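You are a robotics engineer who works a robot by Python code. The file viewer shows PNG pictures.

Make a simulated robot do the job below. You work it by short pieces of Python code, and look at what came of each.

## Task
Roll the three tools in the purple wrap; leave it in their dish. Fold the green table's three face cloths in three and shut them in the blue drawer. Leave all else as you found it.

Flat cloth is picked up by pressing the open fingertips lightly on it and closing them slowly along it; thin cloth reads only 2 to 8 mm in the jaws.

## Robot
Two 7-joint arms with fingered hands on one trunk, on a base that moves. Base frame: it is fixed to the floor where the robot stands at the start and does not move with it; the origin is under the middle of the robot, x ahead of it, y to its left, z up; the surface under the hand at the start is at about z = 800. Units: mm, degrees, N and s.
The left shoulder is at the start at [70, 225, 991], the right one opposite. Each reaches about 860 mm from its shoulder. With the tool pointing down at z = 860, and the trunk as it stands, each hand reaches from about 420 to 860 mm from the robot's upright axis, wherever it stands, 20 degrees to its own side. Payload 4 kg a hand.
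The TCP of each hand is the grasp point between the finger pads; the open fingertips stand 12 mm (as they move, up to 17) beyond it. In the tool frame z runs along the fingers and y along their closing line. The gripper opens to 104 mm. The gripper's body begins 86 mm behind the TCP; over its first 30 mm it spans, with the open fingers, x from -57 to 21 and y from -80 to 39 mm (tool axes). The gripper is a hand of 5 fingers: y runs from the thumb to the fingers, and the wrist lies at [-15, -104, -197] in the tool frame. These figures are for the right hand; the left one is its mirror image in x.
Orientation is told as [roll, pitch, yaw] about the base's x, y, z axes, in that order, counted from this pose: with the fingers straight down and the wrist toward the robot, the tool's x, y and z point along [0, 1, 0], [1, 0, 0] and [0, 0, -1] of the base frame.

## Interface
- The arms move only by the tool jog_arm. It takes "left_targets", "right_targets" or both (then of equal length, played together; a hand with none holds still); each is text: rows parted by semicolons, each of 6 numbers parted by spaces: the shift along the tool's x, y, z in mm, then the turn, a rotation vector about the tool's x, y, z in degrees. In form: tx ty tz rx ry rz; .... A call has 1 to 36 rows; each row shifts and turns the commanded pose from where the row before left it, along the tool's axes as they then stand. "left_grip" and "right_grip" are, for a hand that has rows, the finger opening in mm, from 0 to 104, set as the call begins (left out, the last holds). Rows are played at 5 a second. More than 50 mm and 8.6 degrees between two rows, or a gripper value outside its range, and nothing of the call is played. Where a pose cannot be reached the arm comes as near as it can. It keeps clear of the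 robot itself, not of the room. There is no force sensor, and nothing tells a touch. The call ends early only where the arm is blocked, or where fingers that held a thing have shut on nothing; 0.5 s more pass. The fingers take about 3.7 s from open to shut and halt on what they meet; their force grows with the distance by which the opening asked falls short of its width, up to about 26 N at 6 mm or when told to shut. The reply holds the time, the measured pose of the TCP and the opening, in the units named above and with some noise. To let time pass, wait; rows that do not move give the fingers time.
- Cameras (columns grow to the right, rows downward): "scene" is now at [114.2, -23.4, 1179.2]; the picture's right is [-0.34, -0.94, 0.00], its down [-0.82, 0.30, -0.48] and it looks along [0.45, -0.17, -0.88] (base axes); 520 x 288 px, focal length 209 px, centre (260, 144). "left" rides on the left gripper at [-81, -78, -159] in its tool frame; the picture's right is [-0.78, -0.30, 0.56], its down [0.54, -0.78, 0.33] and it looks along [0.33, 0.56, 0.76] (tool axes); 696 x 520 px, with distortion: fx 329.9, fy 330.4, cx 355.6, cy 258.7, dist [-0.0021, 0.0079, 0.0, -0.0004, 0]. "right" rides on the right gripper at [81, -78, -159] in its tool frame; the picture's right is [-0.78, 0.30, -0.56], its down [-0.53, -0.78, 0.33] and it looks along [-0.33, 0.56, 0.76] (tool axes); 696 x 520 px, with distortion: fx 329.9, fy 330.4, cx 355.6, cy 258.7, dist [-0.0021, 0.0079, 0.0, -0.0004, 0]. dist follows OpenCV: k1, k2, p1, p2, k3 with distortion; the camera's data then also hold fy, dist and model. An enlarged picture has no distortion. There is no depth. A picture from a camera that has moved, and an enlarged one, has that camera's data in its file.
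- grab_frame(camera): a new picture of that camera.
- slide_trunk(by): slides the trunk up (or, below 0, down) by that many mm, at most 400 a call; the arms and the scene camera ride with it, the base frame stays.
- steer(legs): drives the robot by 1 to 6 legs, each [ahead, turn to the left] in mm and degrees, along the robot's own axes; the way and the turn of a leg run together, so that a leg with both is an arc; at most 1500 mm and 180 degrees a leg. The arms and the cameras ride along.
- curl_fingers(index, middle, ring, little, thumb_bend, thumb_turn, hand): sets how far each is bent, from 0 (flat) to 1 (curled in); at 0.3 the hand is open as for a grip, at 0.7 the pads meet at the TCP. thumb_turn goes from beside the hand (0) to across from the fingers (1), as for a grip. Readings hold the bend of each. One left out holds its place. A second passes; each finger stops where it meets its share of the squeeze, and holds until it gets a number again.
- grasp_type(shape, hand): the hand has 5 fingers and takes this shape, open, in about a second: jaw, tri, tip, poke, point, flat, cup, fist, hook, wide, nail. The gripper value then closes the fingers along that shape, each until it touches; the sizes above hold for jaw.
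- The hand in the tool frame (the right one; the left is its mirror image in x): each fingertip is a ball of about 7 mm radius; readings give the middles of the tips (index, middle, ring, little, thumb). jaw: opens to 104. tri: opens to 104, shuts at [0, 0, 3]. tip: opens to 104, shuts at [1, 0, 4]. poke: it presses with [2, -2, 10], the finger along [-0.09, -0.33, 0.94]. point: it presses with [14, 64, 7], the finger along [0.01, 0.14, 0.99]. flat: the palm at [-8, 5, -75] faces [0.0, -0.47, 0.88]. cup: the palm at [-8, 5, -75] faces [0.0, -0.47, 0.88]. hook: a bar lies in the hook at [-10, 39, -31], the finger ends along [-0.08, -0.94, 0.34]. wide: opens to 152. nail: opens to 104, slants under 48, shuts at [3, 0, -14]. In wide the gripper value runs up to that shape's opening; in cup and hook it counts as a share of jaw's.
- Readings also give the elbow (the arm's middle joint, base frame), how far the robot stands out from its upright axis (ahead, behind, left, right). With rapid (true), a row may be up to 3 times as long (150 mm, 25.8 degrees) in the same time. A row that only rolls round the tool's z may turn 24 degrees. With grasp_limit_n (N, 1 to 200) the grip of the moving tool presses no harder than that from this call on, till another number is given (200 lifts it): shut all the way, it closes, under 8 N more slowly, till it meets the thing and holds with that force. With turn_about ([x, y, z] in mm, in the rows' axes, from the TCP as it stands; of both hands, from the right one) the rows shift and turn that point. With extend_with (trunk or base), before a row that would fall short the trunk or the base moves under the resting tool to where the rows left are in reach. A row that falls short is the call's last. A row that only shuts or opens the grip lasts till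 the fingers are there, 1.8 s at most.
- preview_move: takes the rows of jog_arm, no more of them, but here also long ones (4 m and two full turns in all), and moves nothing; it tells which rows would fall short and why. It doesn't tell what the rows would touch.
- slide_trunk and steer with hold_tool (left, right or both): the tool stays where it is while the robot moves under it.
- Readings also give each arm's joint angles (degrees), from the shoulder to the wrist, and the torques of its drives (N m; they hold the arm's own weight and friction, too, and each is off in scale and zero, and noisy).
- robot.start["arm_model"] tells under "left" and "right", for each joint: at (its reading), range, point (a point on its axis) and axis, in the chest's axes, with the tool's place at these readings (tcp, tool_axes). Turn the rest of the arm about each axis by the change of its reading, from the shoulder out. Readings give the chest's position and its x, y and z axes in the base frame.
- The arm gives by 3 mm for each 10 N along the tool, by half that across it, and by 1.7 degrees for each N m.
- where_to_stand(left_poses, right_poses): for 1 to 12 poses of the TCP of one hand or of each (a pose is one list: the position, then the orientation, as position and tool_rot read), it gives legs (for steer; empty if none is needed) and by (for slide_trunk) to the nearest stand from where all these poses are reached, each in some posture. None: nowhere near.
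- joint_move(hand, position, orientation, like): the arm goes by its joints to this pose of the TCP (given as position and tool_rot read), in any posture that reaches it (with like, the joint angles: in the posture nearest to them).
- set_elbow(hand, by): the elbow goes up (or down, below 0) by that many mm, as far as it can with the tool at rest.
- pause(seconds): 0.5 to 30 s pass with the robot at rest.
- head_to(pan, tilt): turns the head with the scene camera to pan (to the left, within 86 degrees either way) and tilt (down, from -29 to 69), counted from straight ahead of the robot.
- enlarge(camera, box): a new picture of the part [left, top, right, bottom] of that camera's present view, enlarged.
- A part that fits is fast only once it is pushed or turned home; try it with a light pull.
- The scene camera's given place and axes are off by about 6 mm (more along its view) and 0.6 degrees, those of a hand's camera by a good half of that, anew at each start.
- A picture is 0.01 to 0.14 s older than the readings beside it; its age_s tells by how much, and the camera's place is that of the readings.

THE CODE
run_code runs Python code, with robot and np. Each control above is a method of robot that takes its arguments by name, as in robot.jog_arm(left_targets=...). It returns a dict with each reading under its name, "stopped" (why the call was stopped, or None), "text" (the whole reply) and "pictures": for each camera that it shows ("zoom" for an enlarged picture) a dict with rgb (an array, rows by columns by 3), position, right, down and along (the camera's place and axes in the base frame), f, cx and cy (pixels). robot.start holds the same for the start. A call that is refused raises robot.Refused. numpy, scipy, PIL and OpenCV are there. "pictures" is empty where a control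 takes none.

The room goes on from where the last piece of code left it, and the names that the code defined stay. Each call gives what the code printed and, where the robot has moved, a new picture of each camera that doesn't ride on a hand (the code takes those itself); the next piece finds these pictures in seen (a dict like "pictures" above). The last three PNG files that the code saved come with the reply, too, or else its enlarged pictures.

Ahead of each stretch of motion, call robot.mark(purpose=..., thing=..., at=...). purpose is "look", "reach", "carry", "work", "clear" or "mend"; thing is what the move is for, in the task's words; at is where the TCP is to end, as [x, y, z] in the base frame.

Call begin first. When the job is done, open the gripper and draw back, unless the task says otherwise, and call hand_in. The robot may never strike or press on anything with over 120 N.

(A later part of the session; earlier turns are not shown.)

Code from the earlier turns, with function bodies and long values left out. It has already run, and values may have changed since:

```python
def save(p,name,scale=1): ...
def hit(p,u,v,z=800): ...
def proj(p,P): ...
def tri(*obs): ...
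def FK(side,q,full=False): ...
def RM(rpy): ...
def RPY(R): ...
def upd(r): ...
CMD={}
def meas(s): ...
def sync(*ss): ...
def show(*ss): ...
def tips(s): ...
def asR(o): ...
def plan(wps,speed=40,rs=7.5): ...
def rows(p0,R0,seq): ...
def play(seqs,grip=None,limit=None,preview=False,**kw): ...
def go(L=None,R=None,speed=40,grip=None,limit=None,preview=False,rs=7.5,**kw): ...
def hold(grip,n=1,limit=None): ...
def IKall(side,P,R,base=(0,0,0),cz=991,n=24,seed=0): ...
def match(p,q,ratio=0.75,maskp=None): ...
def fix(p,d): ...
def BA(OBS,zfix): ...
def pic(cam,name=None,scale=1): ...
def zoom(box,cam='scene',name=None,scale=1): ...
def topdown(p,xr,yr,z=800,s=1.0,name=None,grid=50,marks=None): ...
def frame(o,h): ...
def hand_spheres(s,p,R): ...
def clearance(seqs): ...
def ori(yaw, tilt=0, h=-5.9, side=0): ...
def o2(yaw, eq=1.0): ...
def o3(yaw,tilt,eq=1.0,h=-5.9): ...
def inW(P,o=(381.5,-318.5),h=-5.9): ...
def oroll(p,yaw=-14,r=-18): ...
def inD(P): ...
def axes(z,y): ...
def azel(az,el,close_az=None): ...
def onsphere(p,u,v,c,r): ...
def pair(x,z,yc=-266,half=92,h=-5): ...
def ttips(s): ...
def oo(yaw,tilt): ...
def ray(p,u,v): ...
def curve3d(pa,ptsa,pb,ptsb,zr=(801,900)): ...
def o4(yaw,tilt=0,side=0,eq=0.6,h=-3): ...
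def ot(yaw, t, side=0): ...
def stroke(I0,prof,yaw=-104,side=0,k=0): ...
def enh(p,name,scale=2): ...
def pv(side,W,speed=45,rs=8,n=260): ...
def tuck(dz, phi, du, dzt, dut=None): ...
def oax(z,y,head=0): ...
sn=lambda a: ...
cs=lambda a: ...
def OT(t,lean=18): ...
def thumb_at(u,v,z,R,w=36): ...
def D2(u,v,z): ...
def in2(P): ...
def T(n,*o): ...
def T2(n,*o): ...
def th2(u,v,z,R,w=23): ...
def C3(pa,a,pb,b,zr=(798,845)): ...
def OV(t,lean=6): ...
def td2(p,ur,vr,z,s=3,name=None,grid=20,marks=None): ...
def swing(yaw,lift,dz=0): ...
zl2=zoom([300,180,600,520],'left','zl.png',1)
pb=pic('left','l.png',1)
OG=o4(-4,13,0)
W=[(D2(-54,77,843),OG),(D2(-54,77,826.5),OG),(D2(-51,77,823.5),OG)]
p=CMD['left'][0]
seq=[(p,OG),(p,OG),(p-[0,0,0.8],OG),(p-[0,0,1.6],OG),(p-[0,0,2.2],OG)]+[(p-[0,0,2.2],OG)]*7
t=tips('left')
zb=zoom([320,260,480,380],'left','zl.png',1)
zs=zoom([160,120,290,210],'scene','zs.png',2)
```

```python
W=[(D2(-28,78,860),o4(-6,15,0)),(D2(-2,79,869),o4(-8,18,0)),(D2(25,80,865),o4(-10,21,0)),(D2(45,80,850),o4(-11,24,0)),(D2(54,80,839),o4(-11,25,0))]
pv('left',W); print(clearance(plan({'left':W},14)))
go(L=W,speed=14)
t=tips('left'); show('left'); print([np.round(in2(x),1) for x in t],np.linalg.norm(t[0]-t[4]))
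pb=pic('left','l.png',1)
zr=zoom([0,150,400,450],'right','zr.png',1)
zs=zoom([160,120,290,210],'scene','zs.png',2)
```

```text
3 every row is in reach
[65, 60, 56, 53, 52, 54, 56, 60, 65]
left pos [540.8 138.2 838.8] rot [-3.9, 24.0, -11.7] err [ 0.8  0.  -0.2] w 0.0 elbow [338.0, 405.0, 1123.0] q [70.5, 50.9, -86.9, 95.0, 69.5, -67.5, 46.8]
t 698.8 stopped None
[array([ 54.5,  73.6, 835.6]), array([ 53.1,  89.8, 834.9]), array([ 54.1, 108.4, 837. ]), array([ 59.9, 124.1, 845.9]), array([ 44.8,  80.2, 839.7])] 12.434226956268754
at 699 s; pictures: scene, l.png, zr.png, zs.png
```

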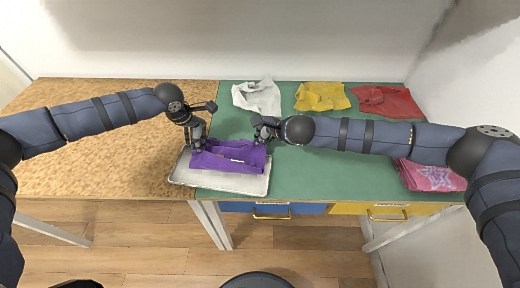

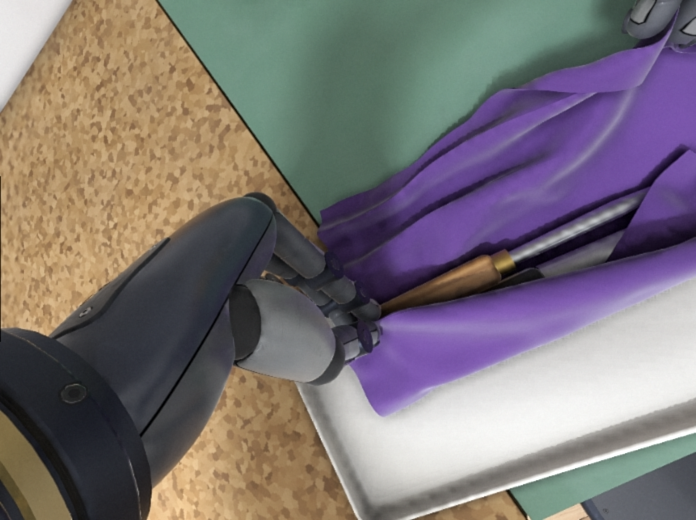

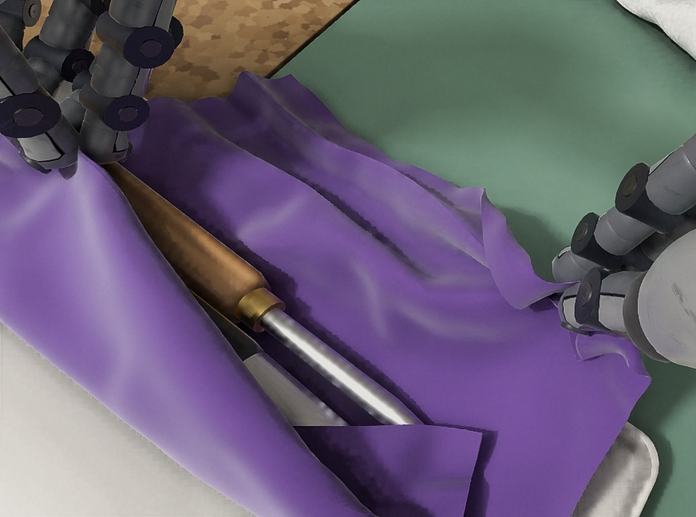

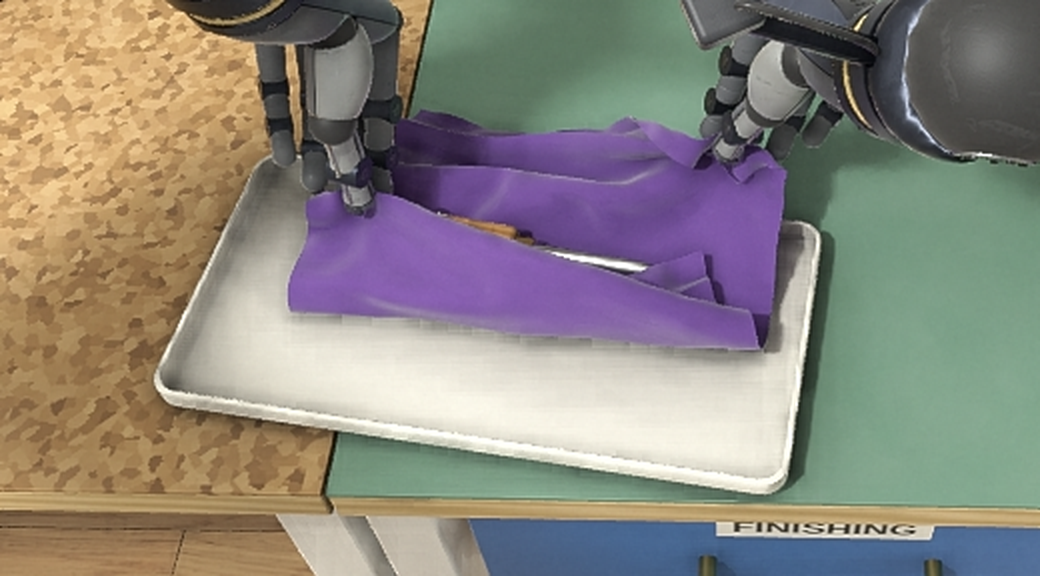

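```python
T('loop left end',(pb,385,415),(zs,290/2,310/2))
T('ferrule wood',(pb,503,263),(zr,260,310),(zs,525/2,242/2))
T('inner right corner',(pb,684,148),(zr,483,431),(zs,703/2,254/2))
T('far-left corner?',(pb,322,210),(zr,292,75),(zs,420/2,111/2))
T('far-left ridge',(pb,320,232),(zr,243,72),(zs,398/2,121/2))
print('crest'); C3(zr,[(90,160),(130,205),(170,270),(220,340),(280,410),(340,480)],zs,[(x/2,y/2) for x,y in [(378,192),(430,210),(500,235),(570,260),(640,283),(700,300),(752,311)]],(805,850))
for q in [(160,385),(775,490),(818,228),(262,160)]: print('dish corner',np.round(in2(hit(zs,q[0]/2,q[1]/2,817)),1))
td2(zs,(-100,150),(-160,160),822,3,'td.png',marks=[in2(t) for t in tips('left')]);
zl=zoom([300,240,540,420],'left','zl.png',1)
```

```text
loop left end [484.9 178.9 808.6] [0.1, 0.1] [ -8.2 108.8 808.6]
ferrule wood [510.8  58.7 818.3] [0.6, 1.9, 1.5] [ 41.4  -3.7 818.3]
inner right corner [497.8 -32.9 821.9] [1.8, 1.0, 1.0] [ 47.  -96.  821.9]
far-left corner? [622.9 124.7 797.9] [1.5, 0.0, 1.5] [137.9  83.5 797.9]
far-left ridge [605.8 133.5 810.8] [2.0, 0.7, 1.4] [119.4  88.7 810.8]
crest
[([46, 67, 841], '0.2'), ([42, 44, 840], '0.1'), ([32, 13, 842], '0.4'), ([24, -16, 843], '0.3'), ([18, -44, 841], '0.3'), ([13, -70, 840], '0.1')]
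dish corner [-62.  152.3 817. ]
dish corner [ -75. -148.  817.]
dish corner [  73.6 -152.9  817. ]
dish corner [ 76.9 152.5 817. ]
at 699 s; pictures: td.png, zl.png
```

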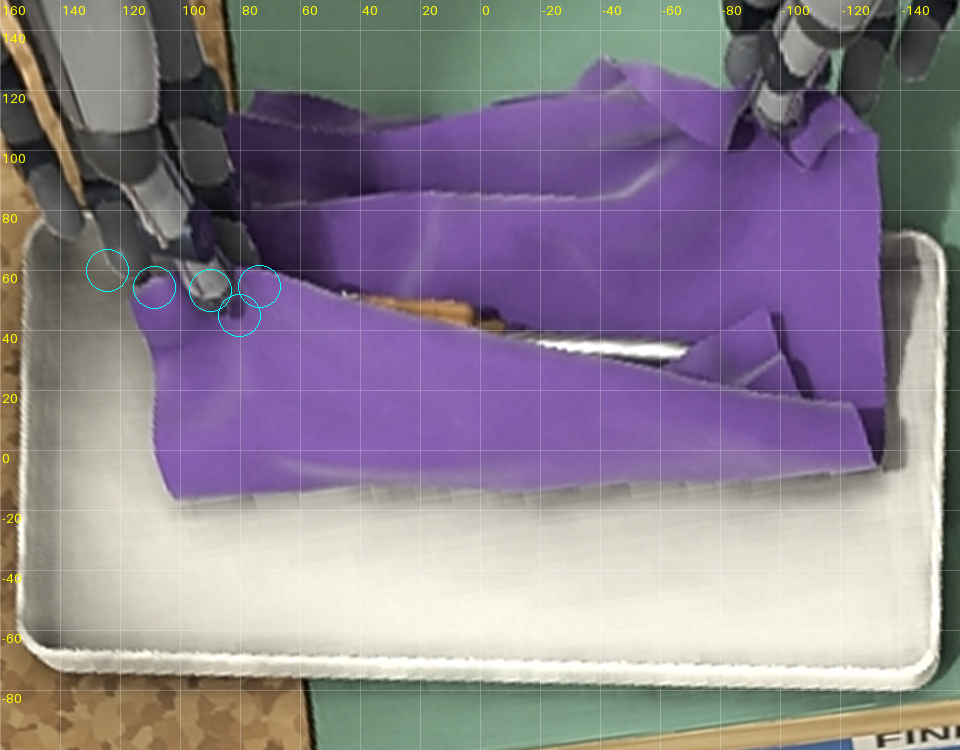

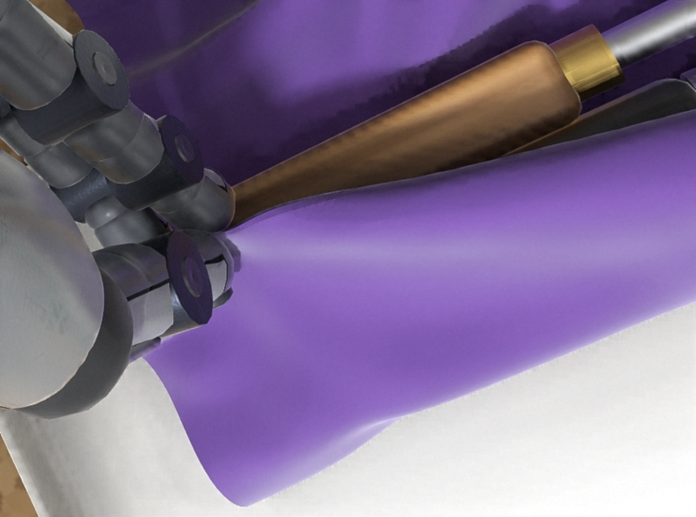

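```python
OE=o4(-11,25,0)
go(L=[(D2(60,80,836),OE),(D2(63,80,831),OE)],speed=5)
t=tips('left'); show('left'); print([np.round(in2(x),1) for x in t],np.linalg.norm(t[0]-t[4]))
zl=zoom([300,240,540,420],'left','zl.png',1)
zr=zoom([0,150,400,450],'right','zr.png',1)
zs=zoom([160,120,290,210],'scene','zs.png',2)
```

```text
left pos [549.6 136.6 831.5] rot [-3.8, 23.9, -11.6] err [0.8 0.3 0.5] w 0.0 elbow [342.0, 398.0, 1119.0] q [69.9, 49.4, -86.8, 92.1, 69.5, -66.7, 45.6]
t 699.8 stopped None
[array([ 63.4,  73.8, 828.2]), array([ 62. ,  90. , 827.6]), array([ 62.9, 108.6, 829.8]), array([ 68.9, 124.3, 838.6]), array([ 53.7,  80.4, 832.4])] 12.46755790040697
at 700 s; pictures: scene, zl.png, zr.png, zs.png
```

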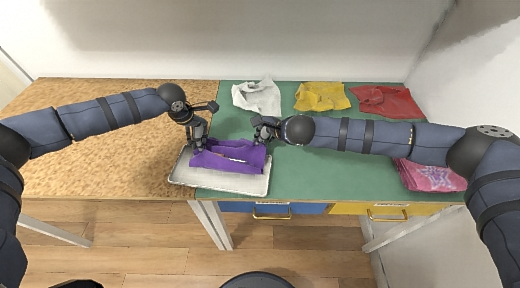

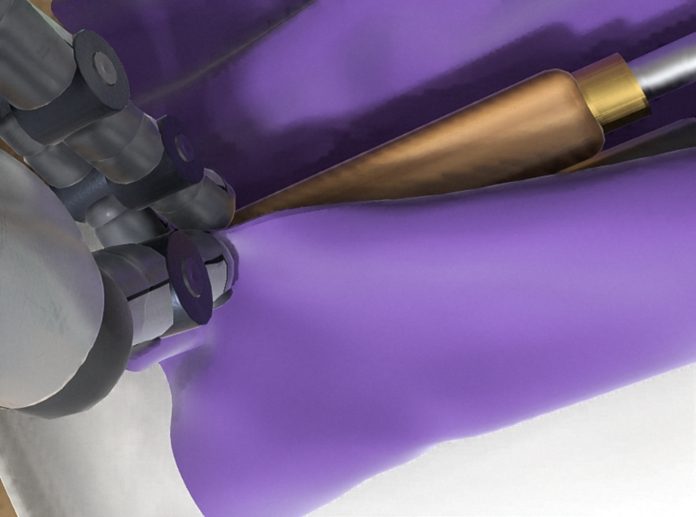

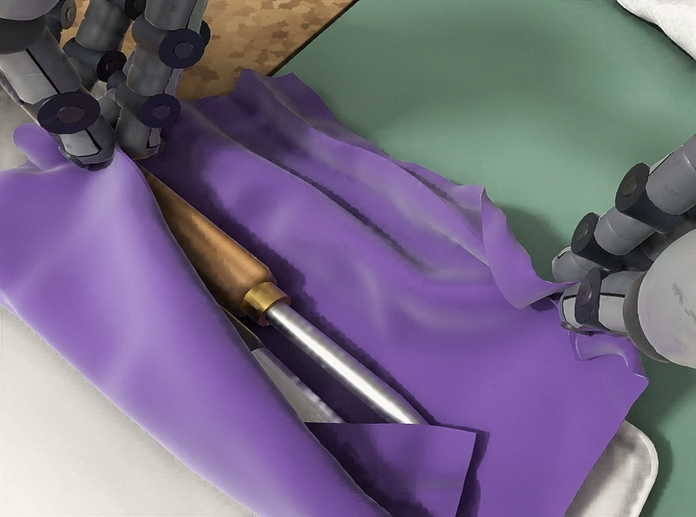

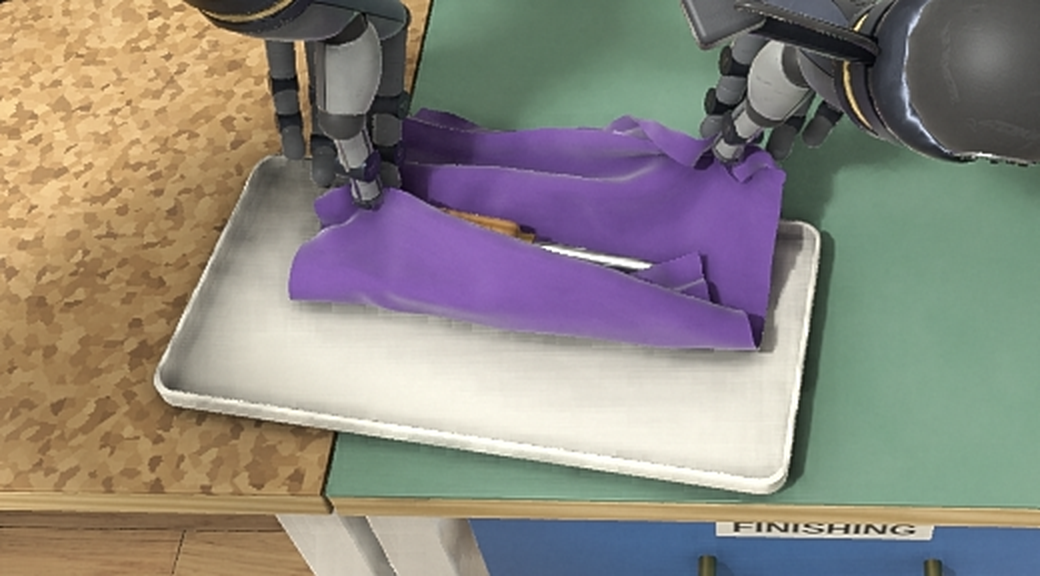

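```python
robot.mark(purpose='reach',thing='purple wrap',at=list(D2(112,78,858)))
p=CMD['left'][0]
seq=[(p+[0,0,0.5],OE),(p+[0,0,1.5],OE),(p+[0,0,2.5],OE),(p+[0,0,3],OE),(p+[0,0,3],OE)]
play({'left':seq},{'left':18})
W=[(D2(66,81,846),OE),(D2(85,80,860),o4(-13,12,0)),(D2(112,78,858),o4(-15,0,0))]
go(L=W,speed=14,grip={'left':28})
show('left')
pb=pic('left','l.png',1)
zr=zoom([0,150,400,450],'right','zr.png',1)
zs=zoom([160,120,290,210],'scene','zs.png',2)
```

```text
left pos [596.6 124.3 857.9] rot [-0.1, -0.7, -15.0] err [ 0.2 -0.2 -0.1] w 26.6 elbow [326.0, 418.0, 1120.0] q [68.3, 53.6, -86.9, 102.3, 42.4, -54.3, 57.6]
t 703.2 stopped None
at 703 s; pictures: scene, l.png, zr.png, zs.png
```

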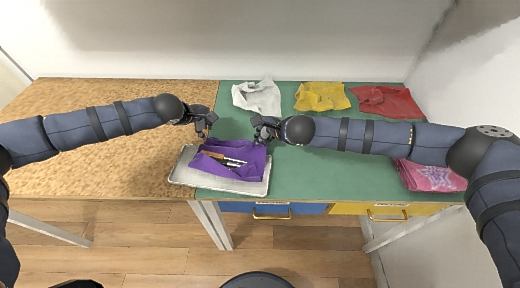

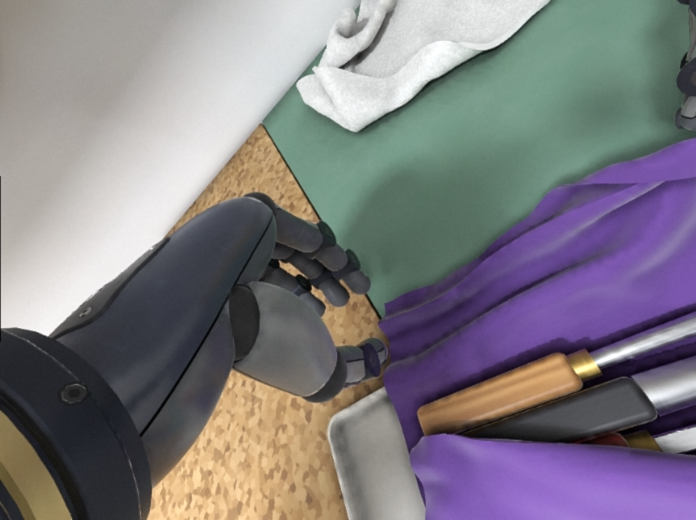

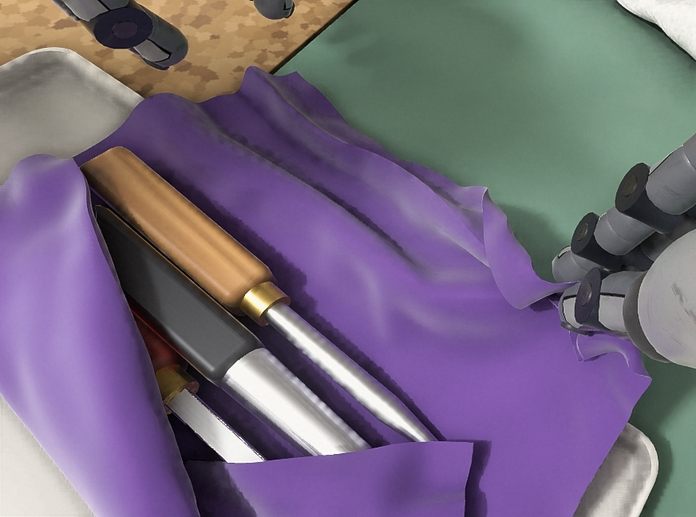

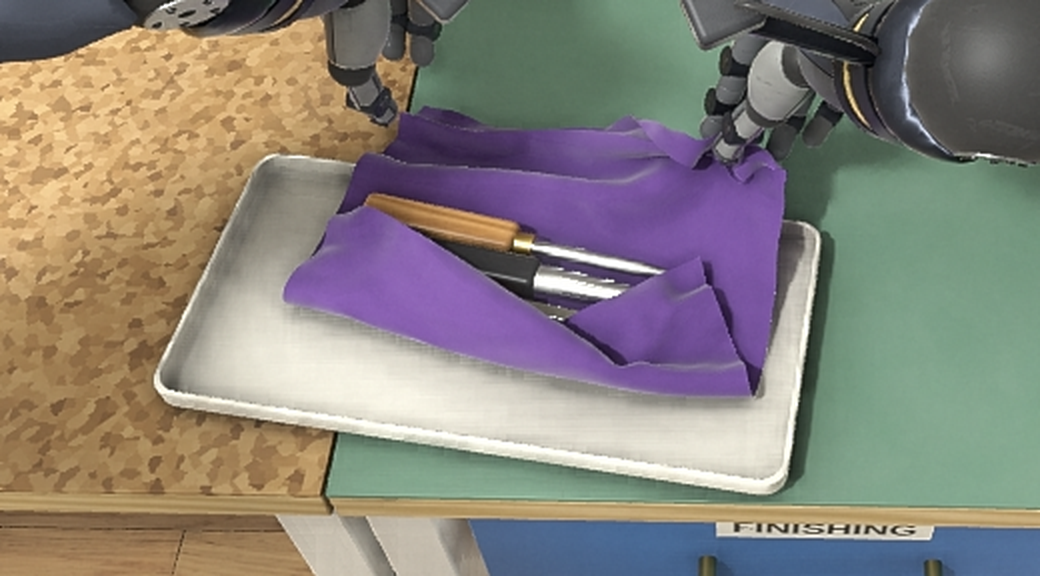

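```python
zr2=zoom([170,360,350,495],'right','zr.png',1)
zs2=zoom([222,148,272,176],'scene','zs.png',2)
pr=pic('right','r.png',1)
```

```text
at 703 s; pictures: zr.png, zs.png, r.png
```

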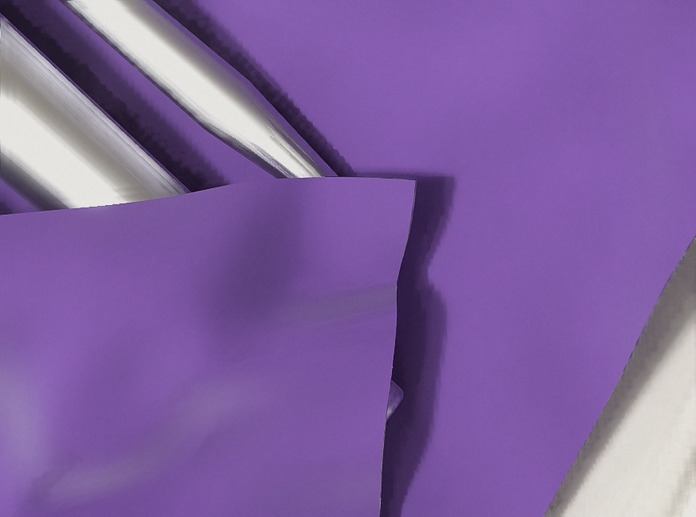

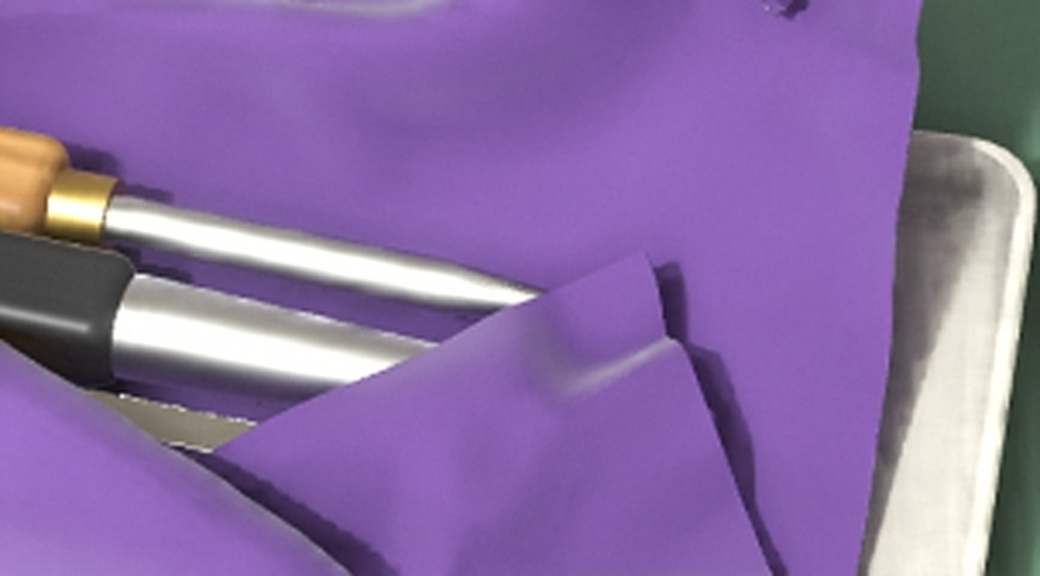

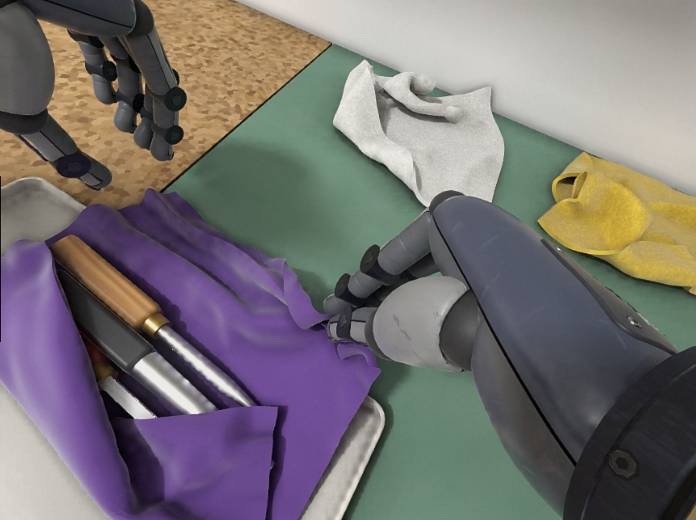

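```python
T('corner',(zr2,414,180),(zs2,645/2,253/2))
T('ridge end',(zr2,397,290),(zs2,673/2,338/2))
T('shadow corner',(zr2,455,177),(zs2,679/2,263/2))
T('wood ferrule',(pr,155,325),(zs2,105/2,212/2),(pb,592,361))
T('wood taper',(zr2,228,100),(zs2,440/2,283/2))
print('edge'); C3(zr2,[(350,177),(280,179),(200,191),(100,206),(5,214)],zs2,[(x/2,y/2) for x,y in [(645,253),(540,296),(440,343),(350,383),(280,413),(215,450)]],(800,840))
print('right edge'); C3(zr2,[(408,230),(396,330),(388,420),(381,510)],zs2,[(x/2,y/2) for x,y in [(645,253),(660,300),(673,338),(690,365),(730,470),(770,570)]],(800,840))
print('base right edge'); C3(zr2,[(690,245),(640,340),(590,440),(550,510)],zs2,[(x/2,y/2) for x,y in [(920,0),(918,70),(900,200),(885,400),(862,570)]],(800,850))
```

```text
corner [492.8 -30.7 824.5] [0.2, 0.2] [ 41.7 -94.9 824.5]
ridge end [479.4 -34.4 820.1] [0.2, 0.2] [  29.3 -101.2  820.1]
shadow corner [496.7 -36.1 815.3] [0.3, 0.3] [ 46.6 -99.4 815.3]
wood ferrule [511.2  55.8 820. ] [1.6, 1.5, 1.4] [ 42.3  -6.5 820. ]
wood taper [495.8   1.8 814.2] [0.4, 0.4] [ 38.1 -62.5 814.2]
edge
[([38, -86, 822], '0.2'), ([33, -78, 821], '0.3'), ([26, -69, 821], '0.7'), ([17, -60, 823], '0.4'), ([10, -50, 822], '0.2')]
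right edge
[([36, -98, 823], '0.2'), ([25, -104, 822], '0.2'), ([16, -109, 819], '0.2'), ([7, -115, 814], '0.4')]
base right edge
[([54, -134, 827], '0.6'), ([41, -135, 821], '0.5'), ([28, -136, 814], '0.3'), ([18, -135, 810], '0.2')]
at 703 s; pictures: none, as the robot has not moved
```

```python
p_,R_=meas('left')
for n,a,b in [('DIP',(175,134),(353,261)),('PIP',(176,99),(326,235)),('thumbIP',(72,166),(371,358))]:
    X,e=tri((pr,*a),(pb,*b)); print(n,e,np.round((X-p_)@R_,1))
print(ttips('left'))
def ix2(u,v,z,R,w,s='left'): 
    m=-1 if s=='left' else 1
    return (D2(u,v,z)-R@np.array([6*m,w/2+7.5,4.0]),R)
def clr(L,Rr): return clearance({'left':[L],'right':[Rr]})[0]
for yl in (-30,-40,-50):
  for tl in (-25,-30):
    RL=ot(yl,tl,0)
    L=ix2(52,-101,814.5,RL,20)
    out=[]
    for (yr,tr,sr) in [(0,2,24),(0,2,40),(20,2,40),(0,-20,40),(30,-20,40),(45,0,30),(60,0,30)]:
        out.append(clr(L,(D2(122,-128,845),ot(yr,tr,sr))))
    print(yl,tl,out)
```

```text
DIP [0.5, 0.5] [-12.2  30.1  -7.6]
PIP [0.1, 0.1] [-13.5  37.2 -31.6]
thumbIP [0.9, 0.9] [ -7.8 -31.9 -17. ]
[[ -6.3  20.8   4.7]
 [ 10.6  21.7   4. ]
 [ 28.3  21.2   0. ]
 [ 41.3  23.  -11.2]
 [  0.3 -21.9   3.1]]
-30 -25 [-30, -21, 2, 2, 2, 1, 1]
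-30 -30 [-43, -36, -6, 0, 0, 0, 0]
-40 -25 [-24, -8, -2, -2, -2, -3, -3]
-40 -30 [-40, -24, -5, -5, -5, -6, -6]
-50 -25 [-18, -7, -7, -6, -6, -7, -7]
-50 -30 [-34, -12, -10, -9, -9, -10, -10]
at 703 s; pictures: none, as the robot has not moved
```

```python
res=[]
for yl in (-12,-22,-32):
  for tl in (-12,-18):
   for sl in (0,-8):
    RL=ot(yl,tl,sl)
    L=ix2(51,-100,816.5,RL,20)
    L2=(D2(55,-125,840),RL)
    out=[]
    for (yr,tr,sr) in [(0,2,40),(20,2,40),(0,-20,40),(20,-15,40),(40,0,35),(60,0,30)]:
        Rr=(D2(120,-140,842),ot(yr,tr,sr))
        out.append((clr(L,Rr),clr(L2,Rr)))
    print(yl,tl,sl,out)
for o in [(20,2,40),(20,-15,40),(40,0,35),(60,0,30),(0,-20,40)]:
    pv('right',[(D2(120,-140,842),ot(*o))])
pv('left',[(D2(60,-20,875),ot(-20,-10,-5)),ix2(51,-100,816.5,ot(-22,-15,-5),20)])
```

```text
-12 -12 0 [(-2, -28), (27, -4), (29, 0), (29, 0), (28, -1), (27, -1)]
-12 -12 -8 [(5, -27), (33, 1), (34, 2), (33, 2), (33, 1), (32, 0)]
-12 -18 0 [(-20, -44), (10, -21), (26, -4), (26, -4), (25, -5), (25, -5)]
-12 -18 -8 [(-8, -41), (23, -11), (31, -1), (31, -1), (31, -1), (30, -2)]
-22 -12 0 [(12, -16), (23, -6), (24, -5), (24, -5), (23, -6), (22, -6)]
-22 -12 -8 [(19, -16), (28, -4), (28, -3), (28, -4), (27, -4), (26, -5)]
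-22 -18 0 [(-6, -33), (20, -10), (20, -10), (20, -10), (20, -10), (19, -11)]
-22 -18 -8 [(2, -32), (25, -8), (25, -7), (25, -8), (24, -8), (24, -9)]
-32 -12 0 [(18, -10), (18, -10), (19, -9), (19, -9), (18, -10), (17, -10)]
-32 -12 -8 [(21, -10), (22, -9), (22, -9), (22, -9), (21, -10), (20, -10)]
-32 -18 0 [(8, -21), (15, -15), (15, -14), (15, -14), (14, -15), (13, -15)]
-32 -18 -8 [(13, -22), (18, -14), (19, -13), (19, -13), (18, -14), (17, -15)]
4 every row is in reach
4 every row is in reach
6 every row is in reach
8 right hand would fall short: row 8 (row 8: joint 3, 5 at its end (1 is at the shoulder); short by 4.0 mm and 4.0 degrees; another posture of the arm reaches the last pose; with extend_with the robot looks for a place from which the rows are in reach)
4 every row is in reach
5 every row is in reach
at 703 s; pictures: scene
```

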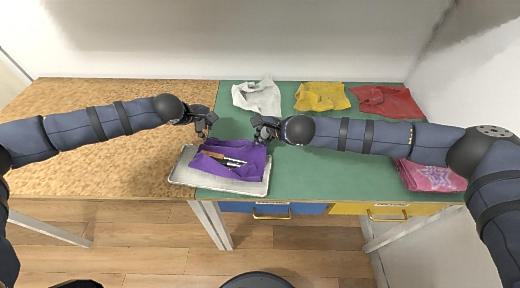

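```python
RL=ot(-16,-16,-4); OR2=ot(20,0,38)
Lh=ix2(52,-99,845,RL,20)
WL=[(D2(75,10,872),ot(-15,-6,-2)),(D2(45,-60,868),ot(-16,-12,-4)),Lh]
WR=[(D2(108,-122,856),ot(10,1,31)),(D2(117,-136,845),ot(18,0,37)),(D2(118,-138,842),OR2)]
seq=plan({'left':WL,'right':WR},[26,26,14])
print(clearance(seq)); play(seq,preview=True)
robot.mark(purpose='reach',thing='purple wrap',at=list(Lh[0]))
play(seq,{'left':20})
show(); t=tips('right'); print(np.linalg.norm(t[0]-t[4])); print([np.round(in2(x),1) for x in tips('left')])
pb=pic('left','l.png',1); pr=pic('right','r.png',1)
zs=zoom([160,120,290,210],'scene','zs.png',2)
```

```text
[47, 43, 41, 39, 38, 39, 34, 27, 21]
9 rows: every row is in reach
left fingertips at the last pose, as now bent (base frame): [[506.0, -37.0, 844.0], [512.0, -21.0, 842.0], [516.0, -4.0, 845.0], [525.0, 8.0, 855.0], [468.0, -20.0, 856.0]]
right fingertips at the last pose, as now bent (base frame): [[562.0, -78.0, 842.0], [565.0, -92.0, 831.0], [565.0, -109.0, 825.0], [574.0, -125.0, 825.0], [554.0, -88.0, 838.0]]
left pos [489.3 -25.8 852.9] rot [-4.1, 16.1, -15.7] err [ 0.7  0.6 -0.4] w 19.3 elbow [383.0, 316.0, 1097.0] q [69.3, 33.0, -86.9, 103.8, 53.1, -74.6, 69.7]
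right pos [558.8 -87.6 841.9] rot [38.1, -0.2, 20.0] err [-0.1  0.7 -0.1] w 0.0 elbow [275.0, -425.0, 1099.0] q [71.4, 27.7, -98.2, 74.9, -66.1, 24.2, -172.9]
t 705.5 stopped None
13.656134152826661
[array([ 52.3, -97.9, 844.5]), array([ 52.9, -81.6, 843.9]), array([ 55.3, -63.6, 847.3]), array([ 62.4, -49.8, 856.1]), array([ 19.3, -89.6, 855. ])]
at 706 s; pictures: scene, l.png, r.png, zs.png
```

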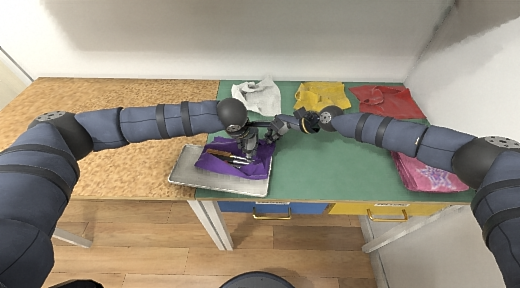

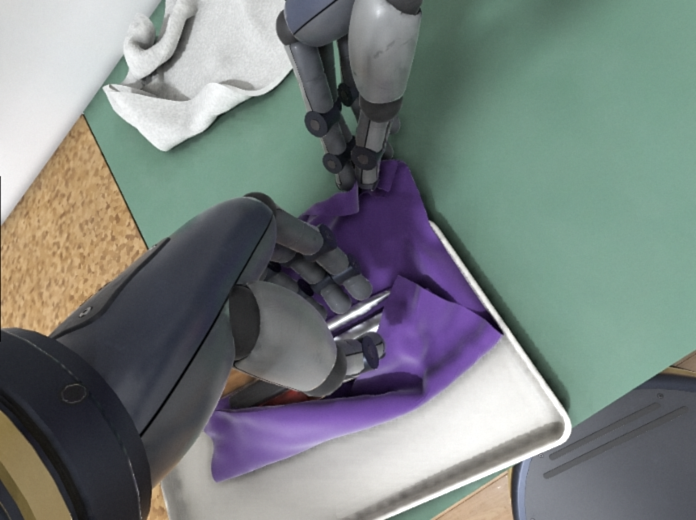

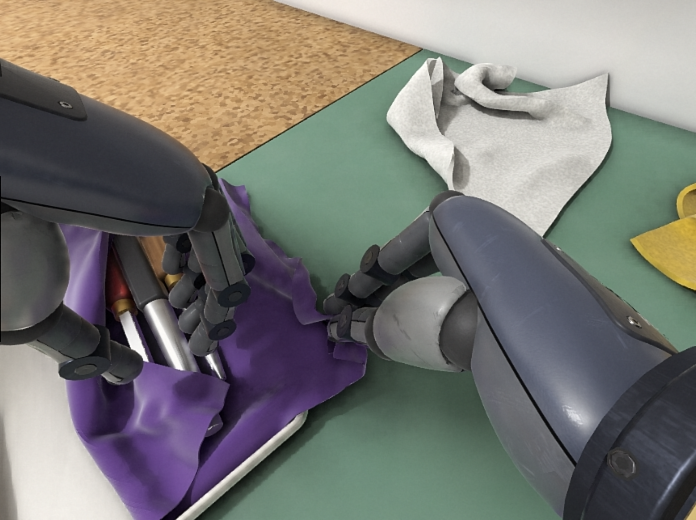

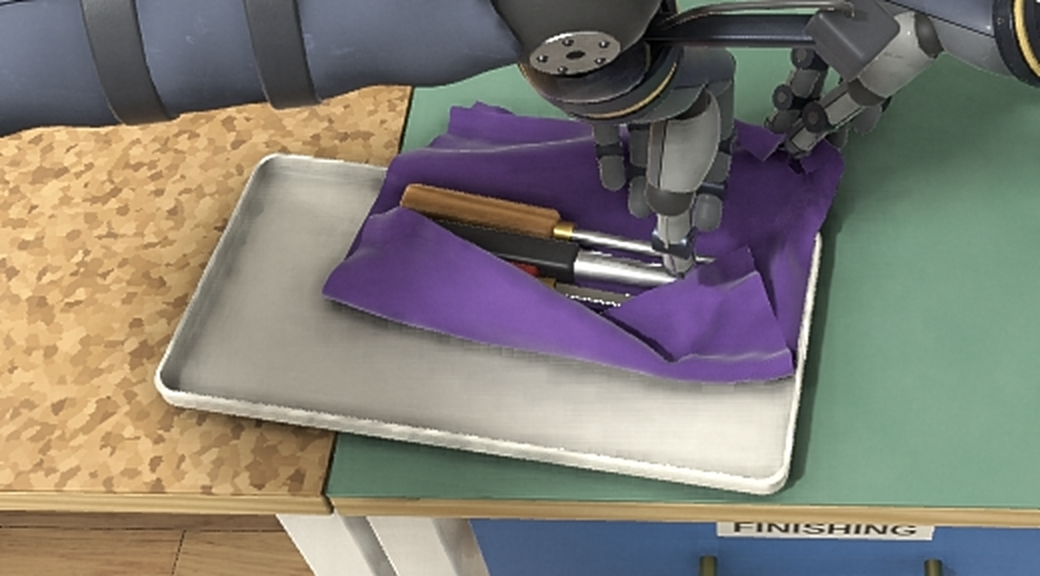

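```python
zl=zoom([330,230,510,365],'left','zl.png',1)
zr=zoom([110,320,310,470],'right','zr.png',1)
zs2=zoom([228,146,278,174],'scene','zs.png',2)
```

```text
at 706 s; pictures: zl.png, zr.png, zs.png
```

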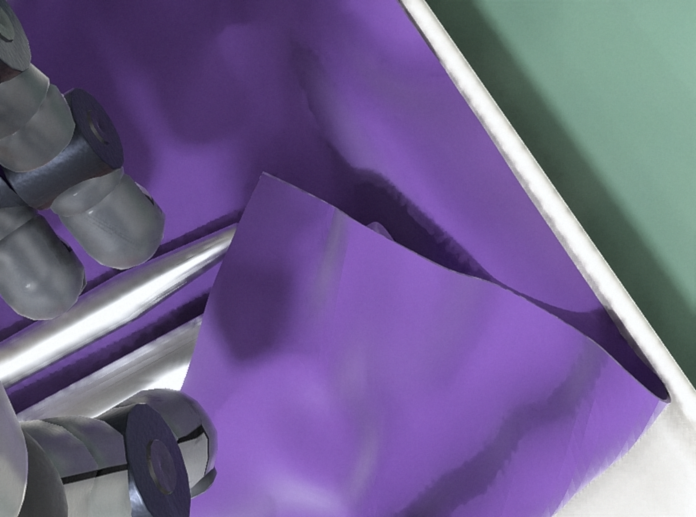

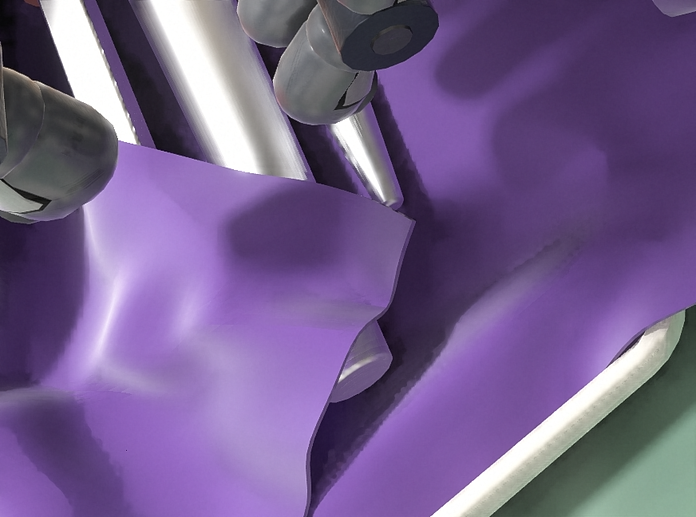

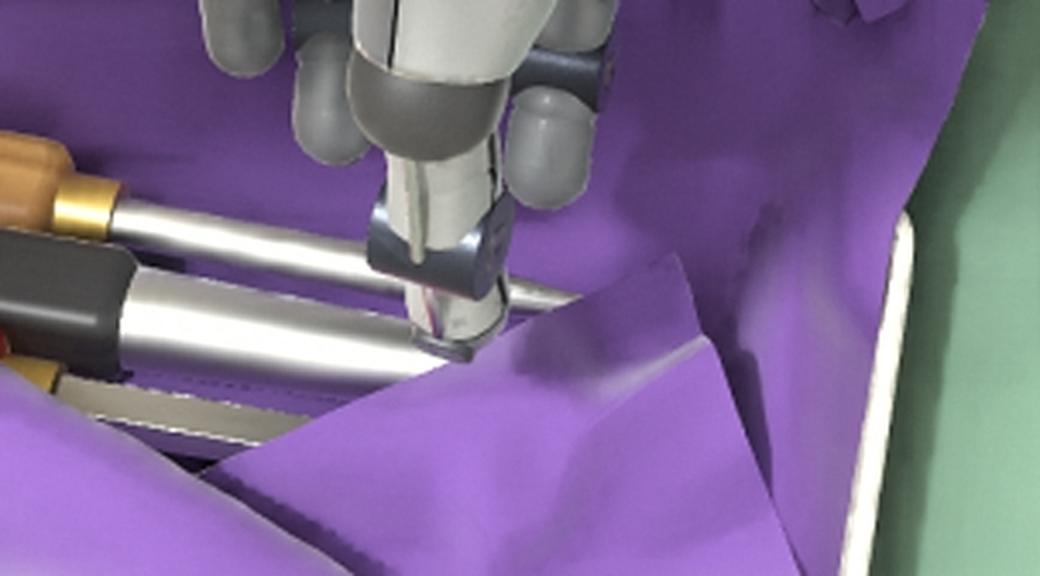

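```python
T('corner',(zl,264,173),(zr,413,220),(zs2,675/2,254/2))
T('ridge end',(zl,338,211),(zr,378,315),(zs2,706/2,336/2))
T('black tip',(zl,378,226),(zr,388,362))
T('wood ferrule',(zs2,118/2,208/2),(pr,175,283))
print('wood tip',np.round(in2(hit(zr,397,205,812)),1),np.round(in2(hit(zr,397,205,816)),1))
print('edge'); C3(zr,[(380,206),(320,184),(240,171),(160,150)],zs2,[(x/2,y/2) for x,y in [(675,254),(580,297),(500,335),(420,373),(300,425),(200,472)]],(800,840))
print('wood axis'); C3(zr,[(352,130),(375,170),(392,198)],zl,[(0,365),(100,315),(170,275),(230,238),(290,203)],(800,840))
```

```text
corner [496.3 -55.4 828.7] [0.4, 0.3, 0.2] [  50.1 -118.4  828.7]
ridge end [483.8 -59.4 823.6] [0.4, 0.2, 0.2] [  38.7 -124.8  823.6]
black tip [479.4 -61.5 814. ] [0.2, 0.2] [  34.8 -127.8  814. ]
wood ferrule [518.   34.2 818.4] [0.1, 0.1] [ 53.3 -26.3 818.4]
wood tip [  47.1 -105.9  812. ] [  47.6 -107.9  816. ]
edge
[([47, -111, 826], '0.4'), ([40, -100, 822], '0.3'), ([32, -89, 824], '0.5'), ([22, -76, 822], '0.7')]
wood axis
[([48, -91, 816], '0.8'), ([47, -99, 815], '0.7'), ([47, -106, 814], '0.6')]
at 706 s; pictures: none, as the robot has not moved
```

```python
RL=ot(-16,-13,-3); OR2=ot(32,0,37)
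WL=[ix2(58,-117,841,RL,20),ix2(60,-121,830,RL,20),ix2(59.5,-121,821,RL,20),ix2(56,-120.5,820.8,RL,20)]
WR=[(D2(120,-138,836),ot(28,0,37)),(D2(121,-138,832),OR2),(D2(121,-138,832),OR2),(D2(121,-138,832),OR2)]
seq=plan({'left':WL,'right':WR},[12,8,6,3])
print(clearance(seq)); play(seq,preview=True)
robot.mark(purpose='reach',thing='purple wrap',at=list(WL[-1][0]))
play(seq)
show(); t=tips('right'); print(np.linalg.norm(t[0]-t[4])); print([np.round(in2(x),1) for x in tips('left')])
zl=zoom([310,150,530,365],'left','zl.png',1)
zr=zoom([110,260,390,470],'right','zr.png',1)
zs=zoom([160,120,290,210],'scene','zs.png',2)
```

```text
[21, 19, 14, 11, 10, 12]
6 rows: right hand would fall short: row 2 (row 2: joint 7 at its end (1 is at the shoulder); short by 3.0 mm and 4.0 degrees; another posture of the arm reaches the last pose; with extend_with the robot looks for a place from which the rows are in reach)
left fingertips at the last pose, as now bent (base frame): [[502.0, -58.0, 821.0], [507.0, -42.0, 820.0], [512.0, -25.0, 823.0], [521.0, -13.0, 833.0], [471.0, -43.0, 829.0]]
right fingertips at the last pose, as now bent (base frame): [[563.0, -78.0, 832.0], [570.0, -90.0, 821.0], [573.0, -108.0, 815.0], [585.0, -122.0, 816.0], [557.0, -89.0, 828.0]]
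left pos [491.5 -46.  846.6] rot [-2.9, 13.2, -15.7] err [ 3.7  2.2 18.3] w 19.3 elbow [387.0, 298.0, 1091.0] q [68.9, 29.6, -88.0, 102.8, 48.5, -75.0, 72.3]
right pos [559.3 -88.5 839.4] rot [37.7, -0.1, 23.0] err [-2.5  0.4  7.4] w 0.0 elbow [247.0, -405.0, 1023.0] q [54.2, 24.6, -67.8, 72.2, -88.9, 43.0, -172.9]
t 706.5 stopped None
13.663454907160228
[array([  58.9, -117.2,  838.9]), array([  59.6, -100.9,  838.5]), array([ 61.9, -83. , 842.4]), array([ 68.5, -69.4, 851.8]), array([  25.4, -108.9,  847.8])]
at 707 s; pictures: scene, zl.png, zr.png, zs.png
```

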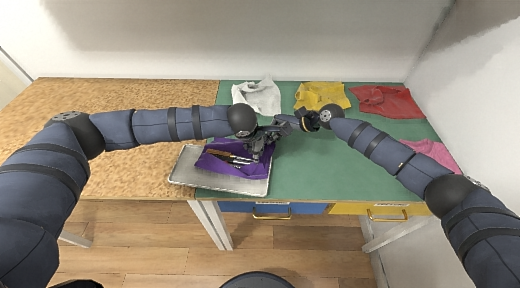

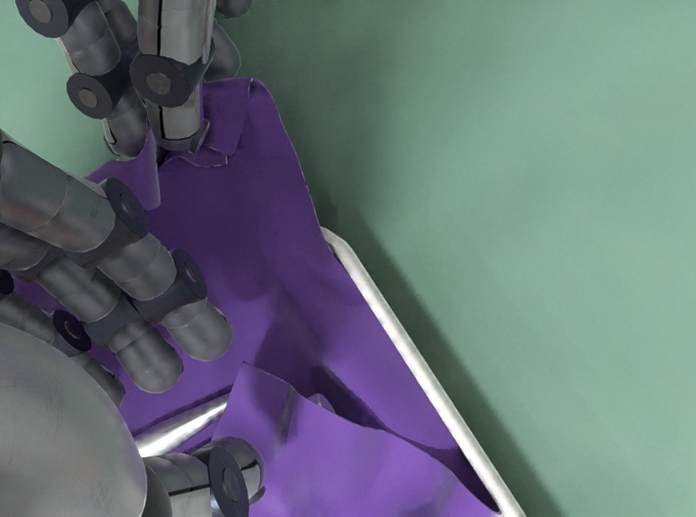

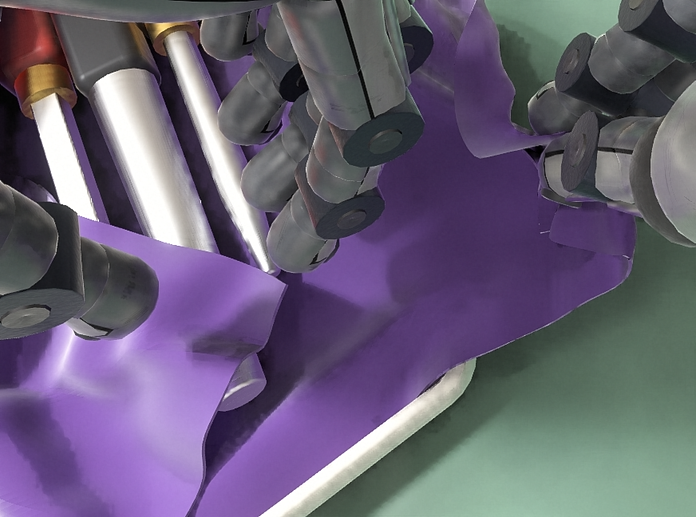

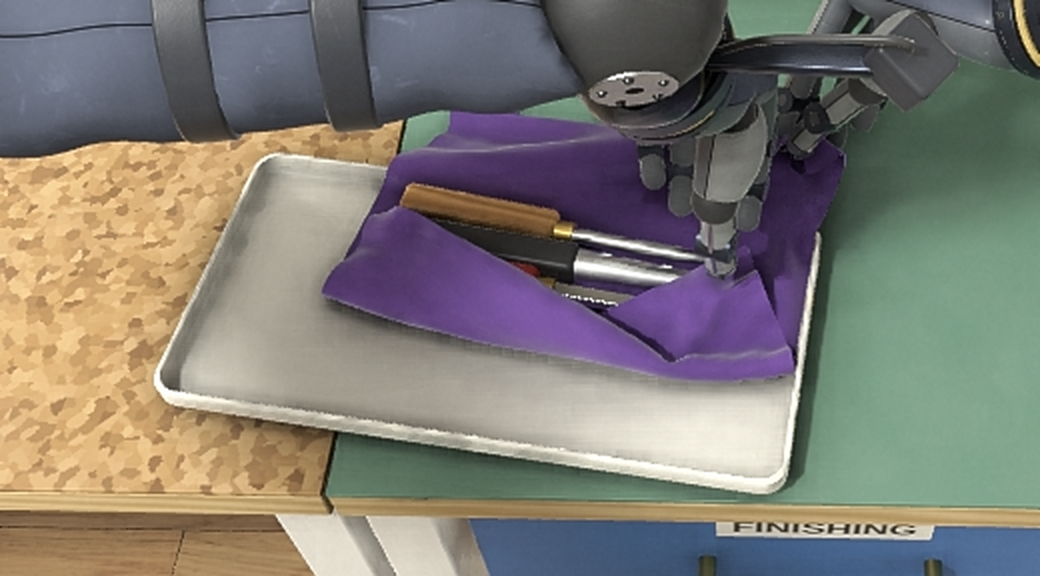

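```python
def reach_ok(seqs):
    N=len(next(iter(seqs.values()))); st=max(1,int(np.ceil(N/36))); idx=list(range(N-1,-1,-st))[::-1]
    r=robot.preview_move(**{s+'_targets':rows(*CMD[s],[seqs[s][i] for i in idx]) for s in seqs})
    ok='every row is in reach' in r['text']
    if not ok: print('PREVIEW:',r['text'].split('\n')[0][:420])
    return ok
def run(L=None,R=None,speed=40,grip=None,limit=None,rs=7.5,mincl=5):
    w={}
    if L: w['left']=L
    if R: w['right']=R
    seq=plan(w,speed,rs); c=clearance(seq)
    if min(c)<mincl: print('CLEARANCE',c); return False
    if not reach_ok(seq): return False
    r=play(seq,grip,limit)
    for s in seq:
        e=meas(s)[0]-CMD[s][0]
        if np.linalg.norm(e)>7: print('OFF',s,e.round(1),r['text'][:200])
    return not r['stopped']
def gap(s):
    t=tips(s); return round(float(np.linalg.norm(t[0]-t[4])),1)
def tp(s): print(s,[np.round(in2(x),1).tolist() for x in tips(s)],'gap',gap(s))
sync()
OR2=ot(18,0,37)
WL=[ix2(60,-121,830,RL,20),ix2(59.5,-121,821,RL,20),ix2(56,-120.5,820.8,RL,20)]
WR=[(D2(121,-138,834),OR2),(D2(121,-138,833),OR2),(D2(121,-138,833),OR2)]
print(run(WL,WR,[8,6,3]))
show(); tp('left'); tp('right')
zl=zoom([310,150,530,365],'left','zl.png',1)
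zr=zoom([110,260,390,470],'right','zr.png',1)
zs=zoom([160,120,290,210],'scene','zs.png',2)
```

```text
True
left pos [487.5 -48.6 828.5] rot [-2.9, 12.7, -16.2] err [-0.3 -0.4  0.2] w 19.3 elbow [386.0, 295.0, 1084.0] q [67.9, 29.1, -90.0, 102.2, 46.3, -73.0, 73.3]
right pos [561.5 -88.4 833.3] rot [36.8, 0.3, 17.9] err [-0.3  0.5  0.3] w 0.0 elbow [244.0, -411.0, 1024.0] q [54.3, 25.8, -70.2, 75.3, -96.0, 39.0, -162.4]
t 708.0 stopped None
left [[55.5, -120.7, 820.9], [56.3, -104.4, 820.6], [58.8, -86.5, 824.5], [65.5, -73.0, 833.9], [22.1, -112.1, 829.5]] gap 35.5
right [[122.3, -127.1, 833.4], [128.7, -140.0, 822.4], [130.3, -157.7, 815.9], [141.9, -172.4, 817.7], [116.0, -138.6, 829.8]] gap 13.6
at 708 s; pictures: scene, zl.png, zr.png, zs.png
```

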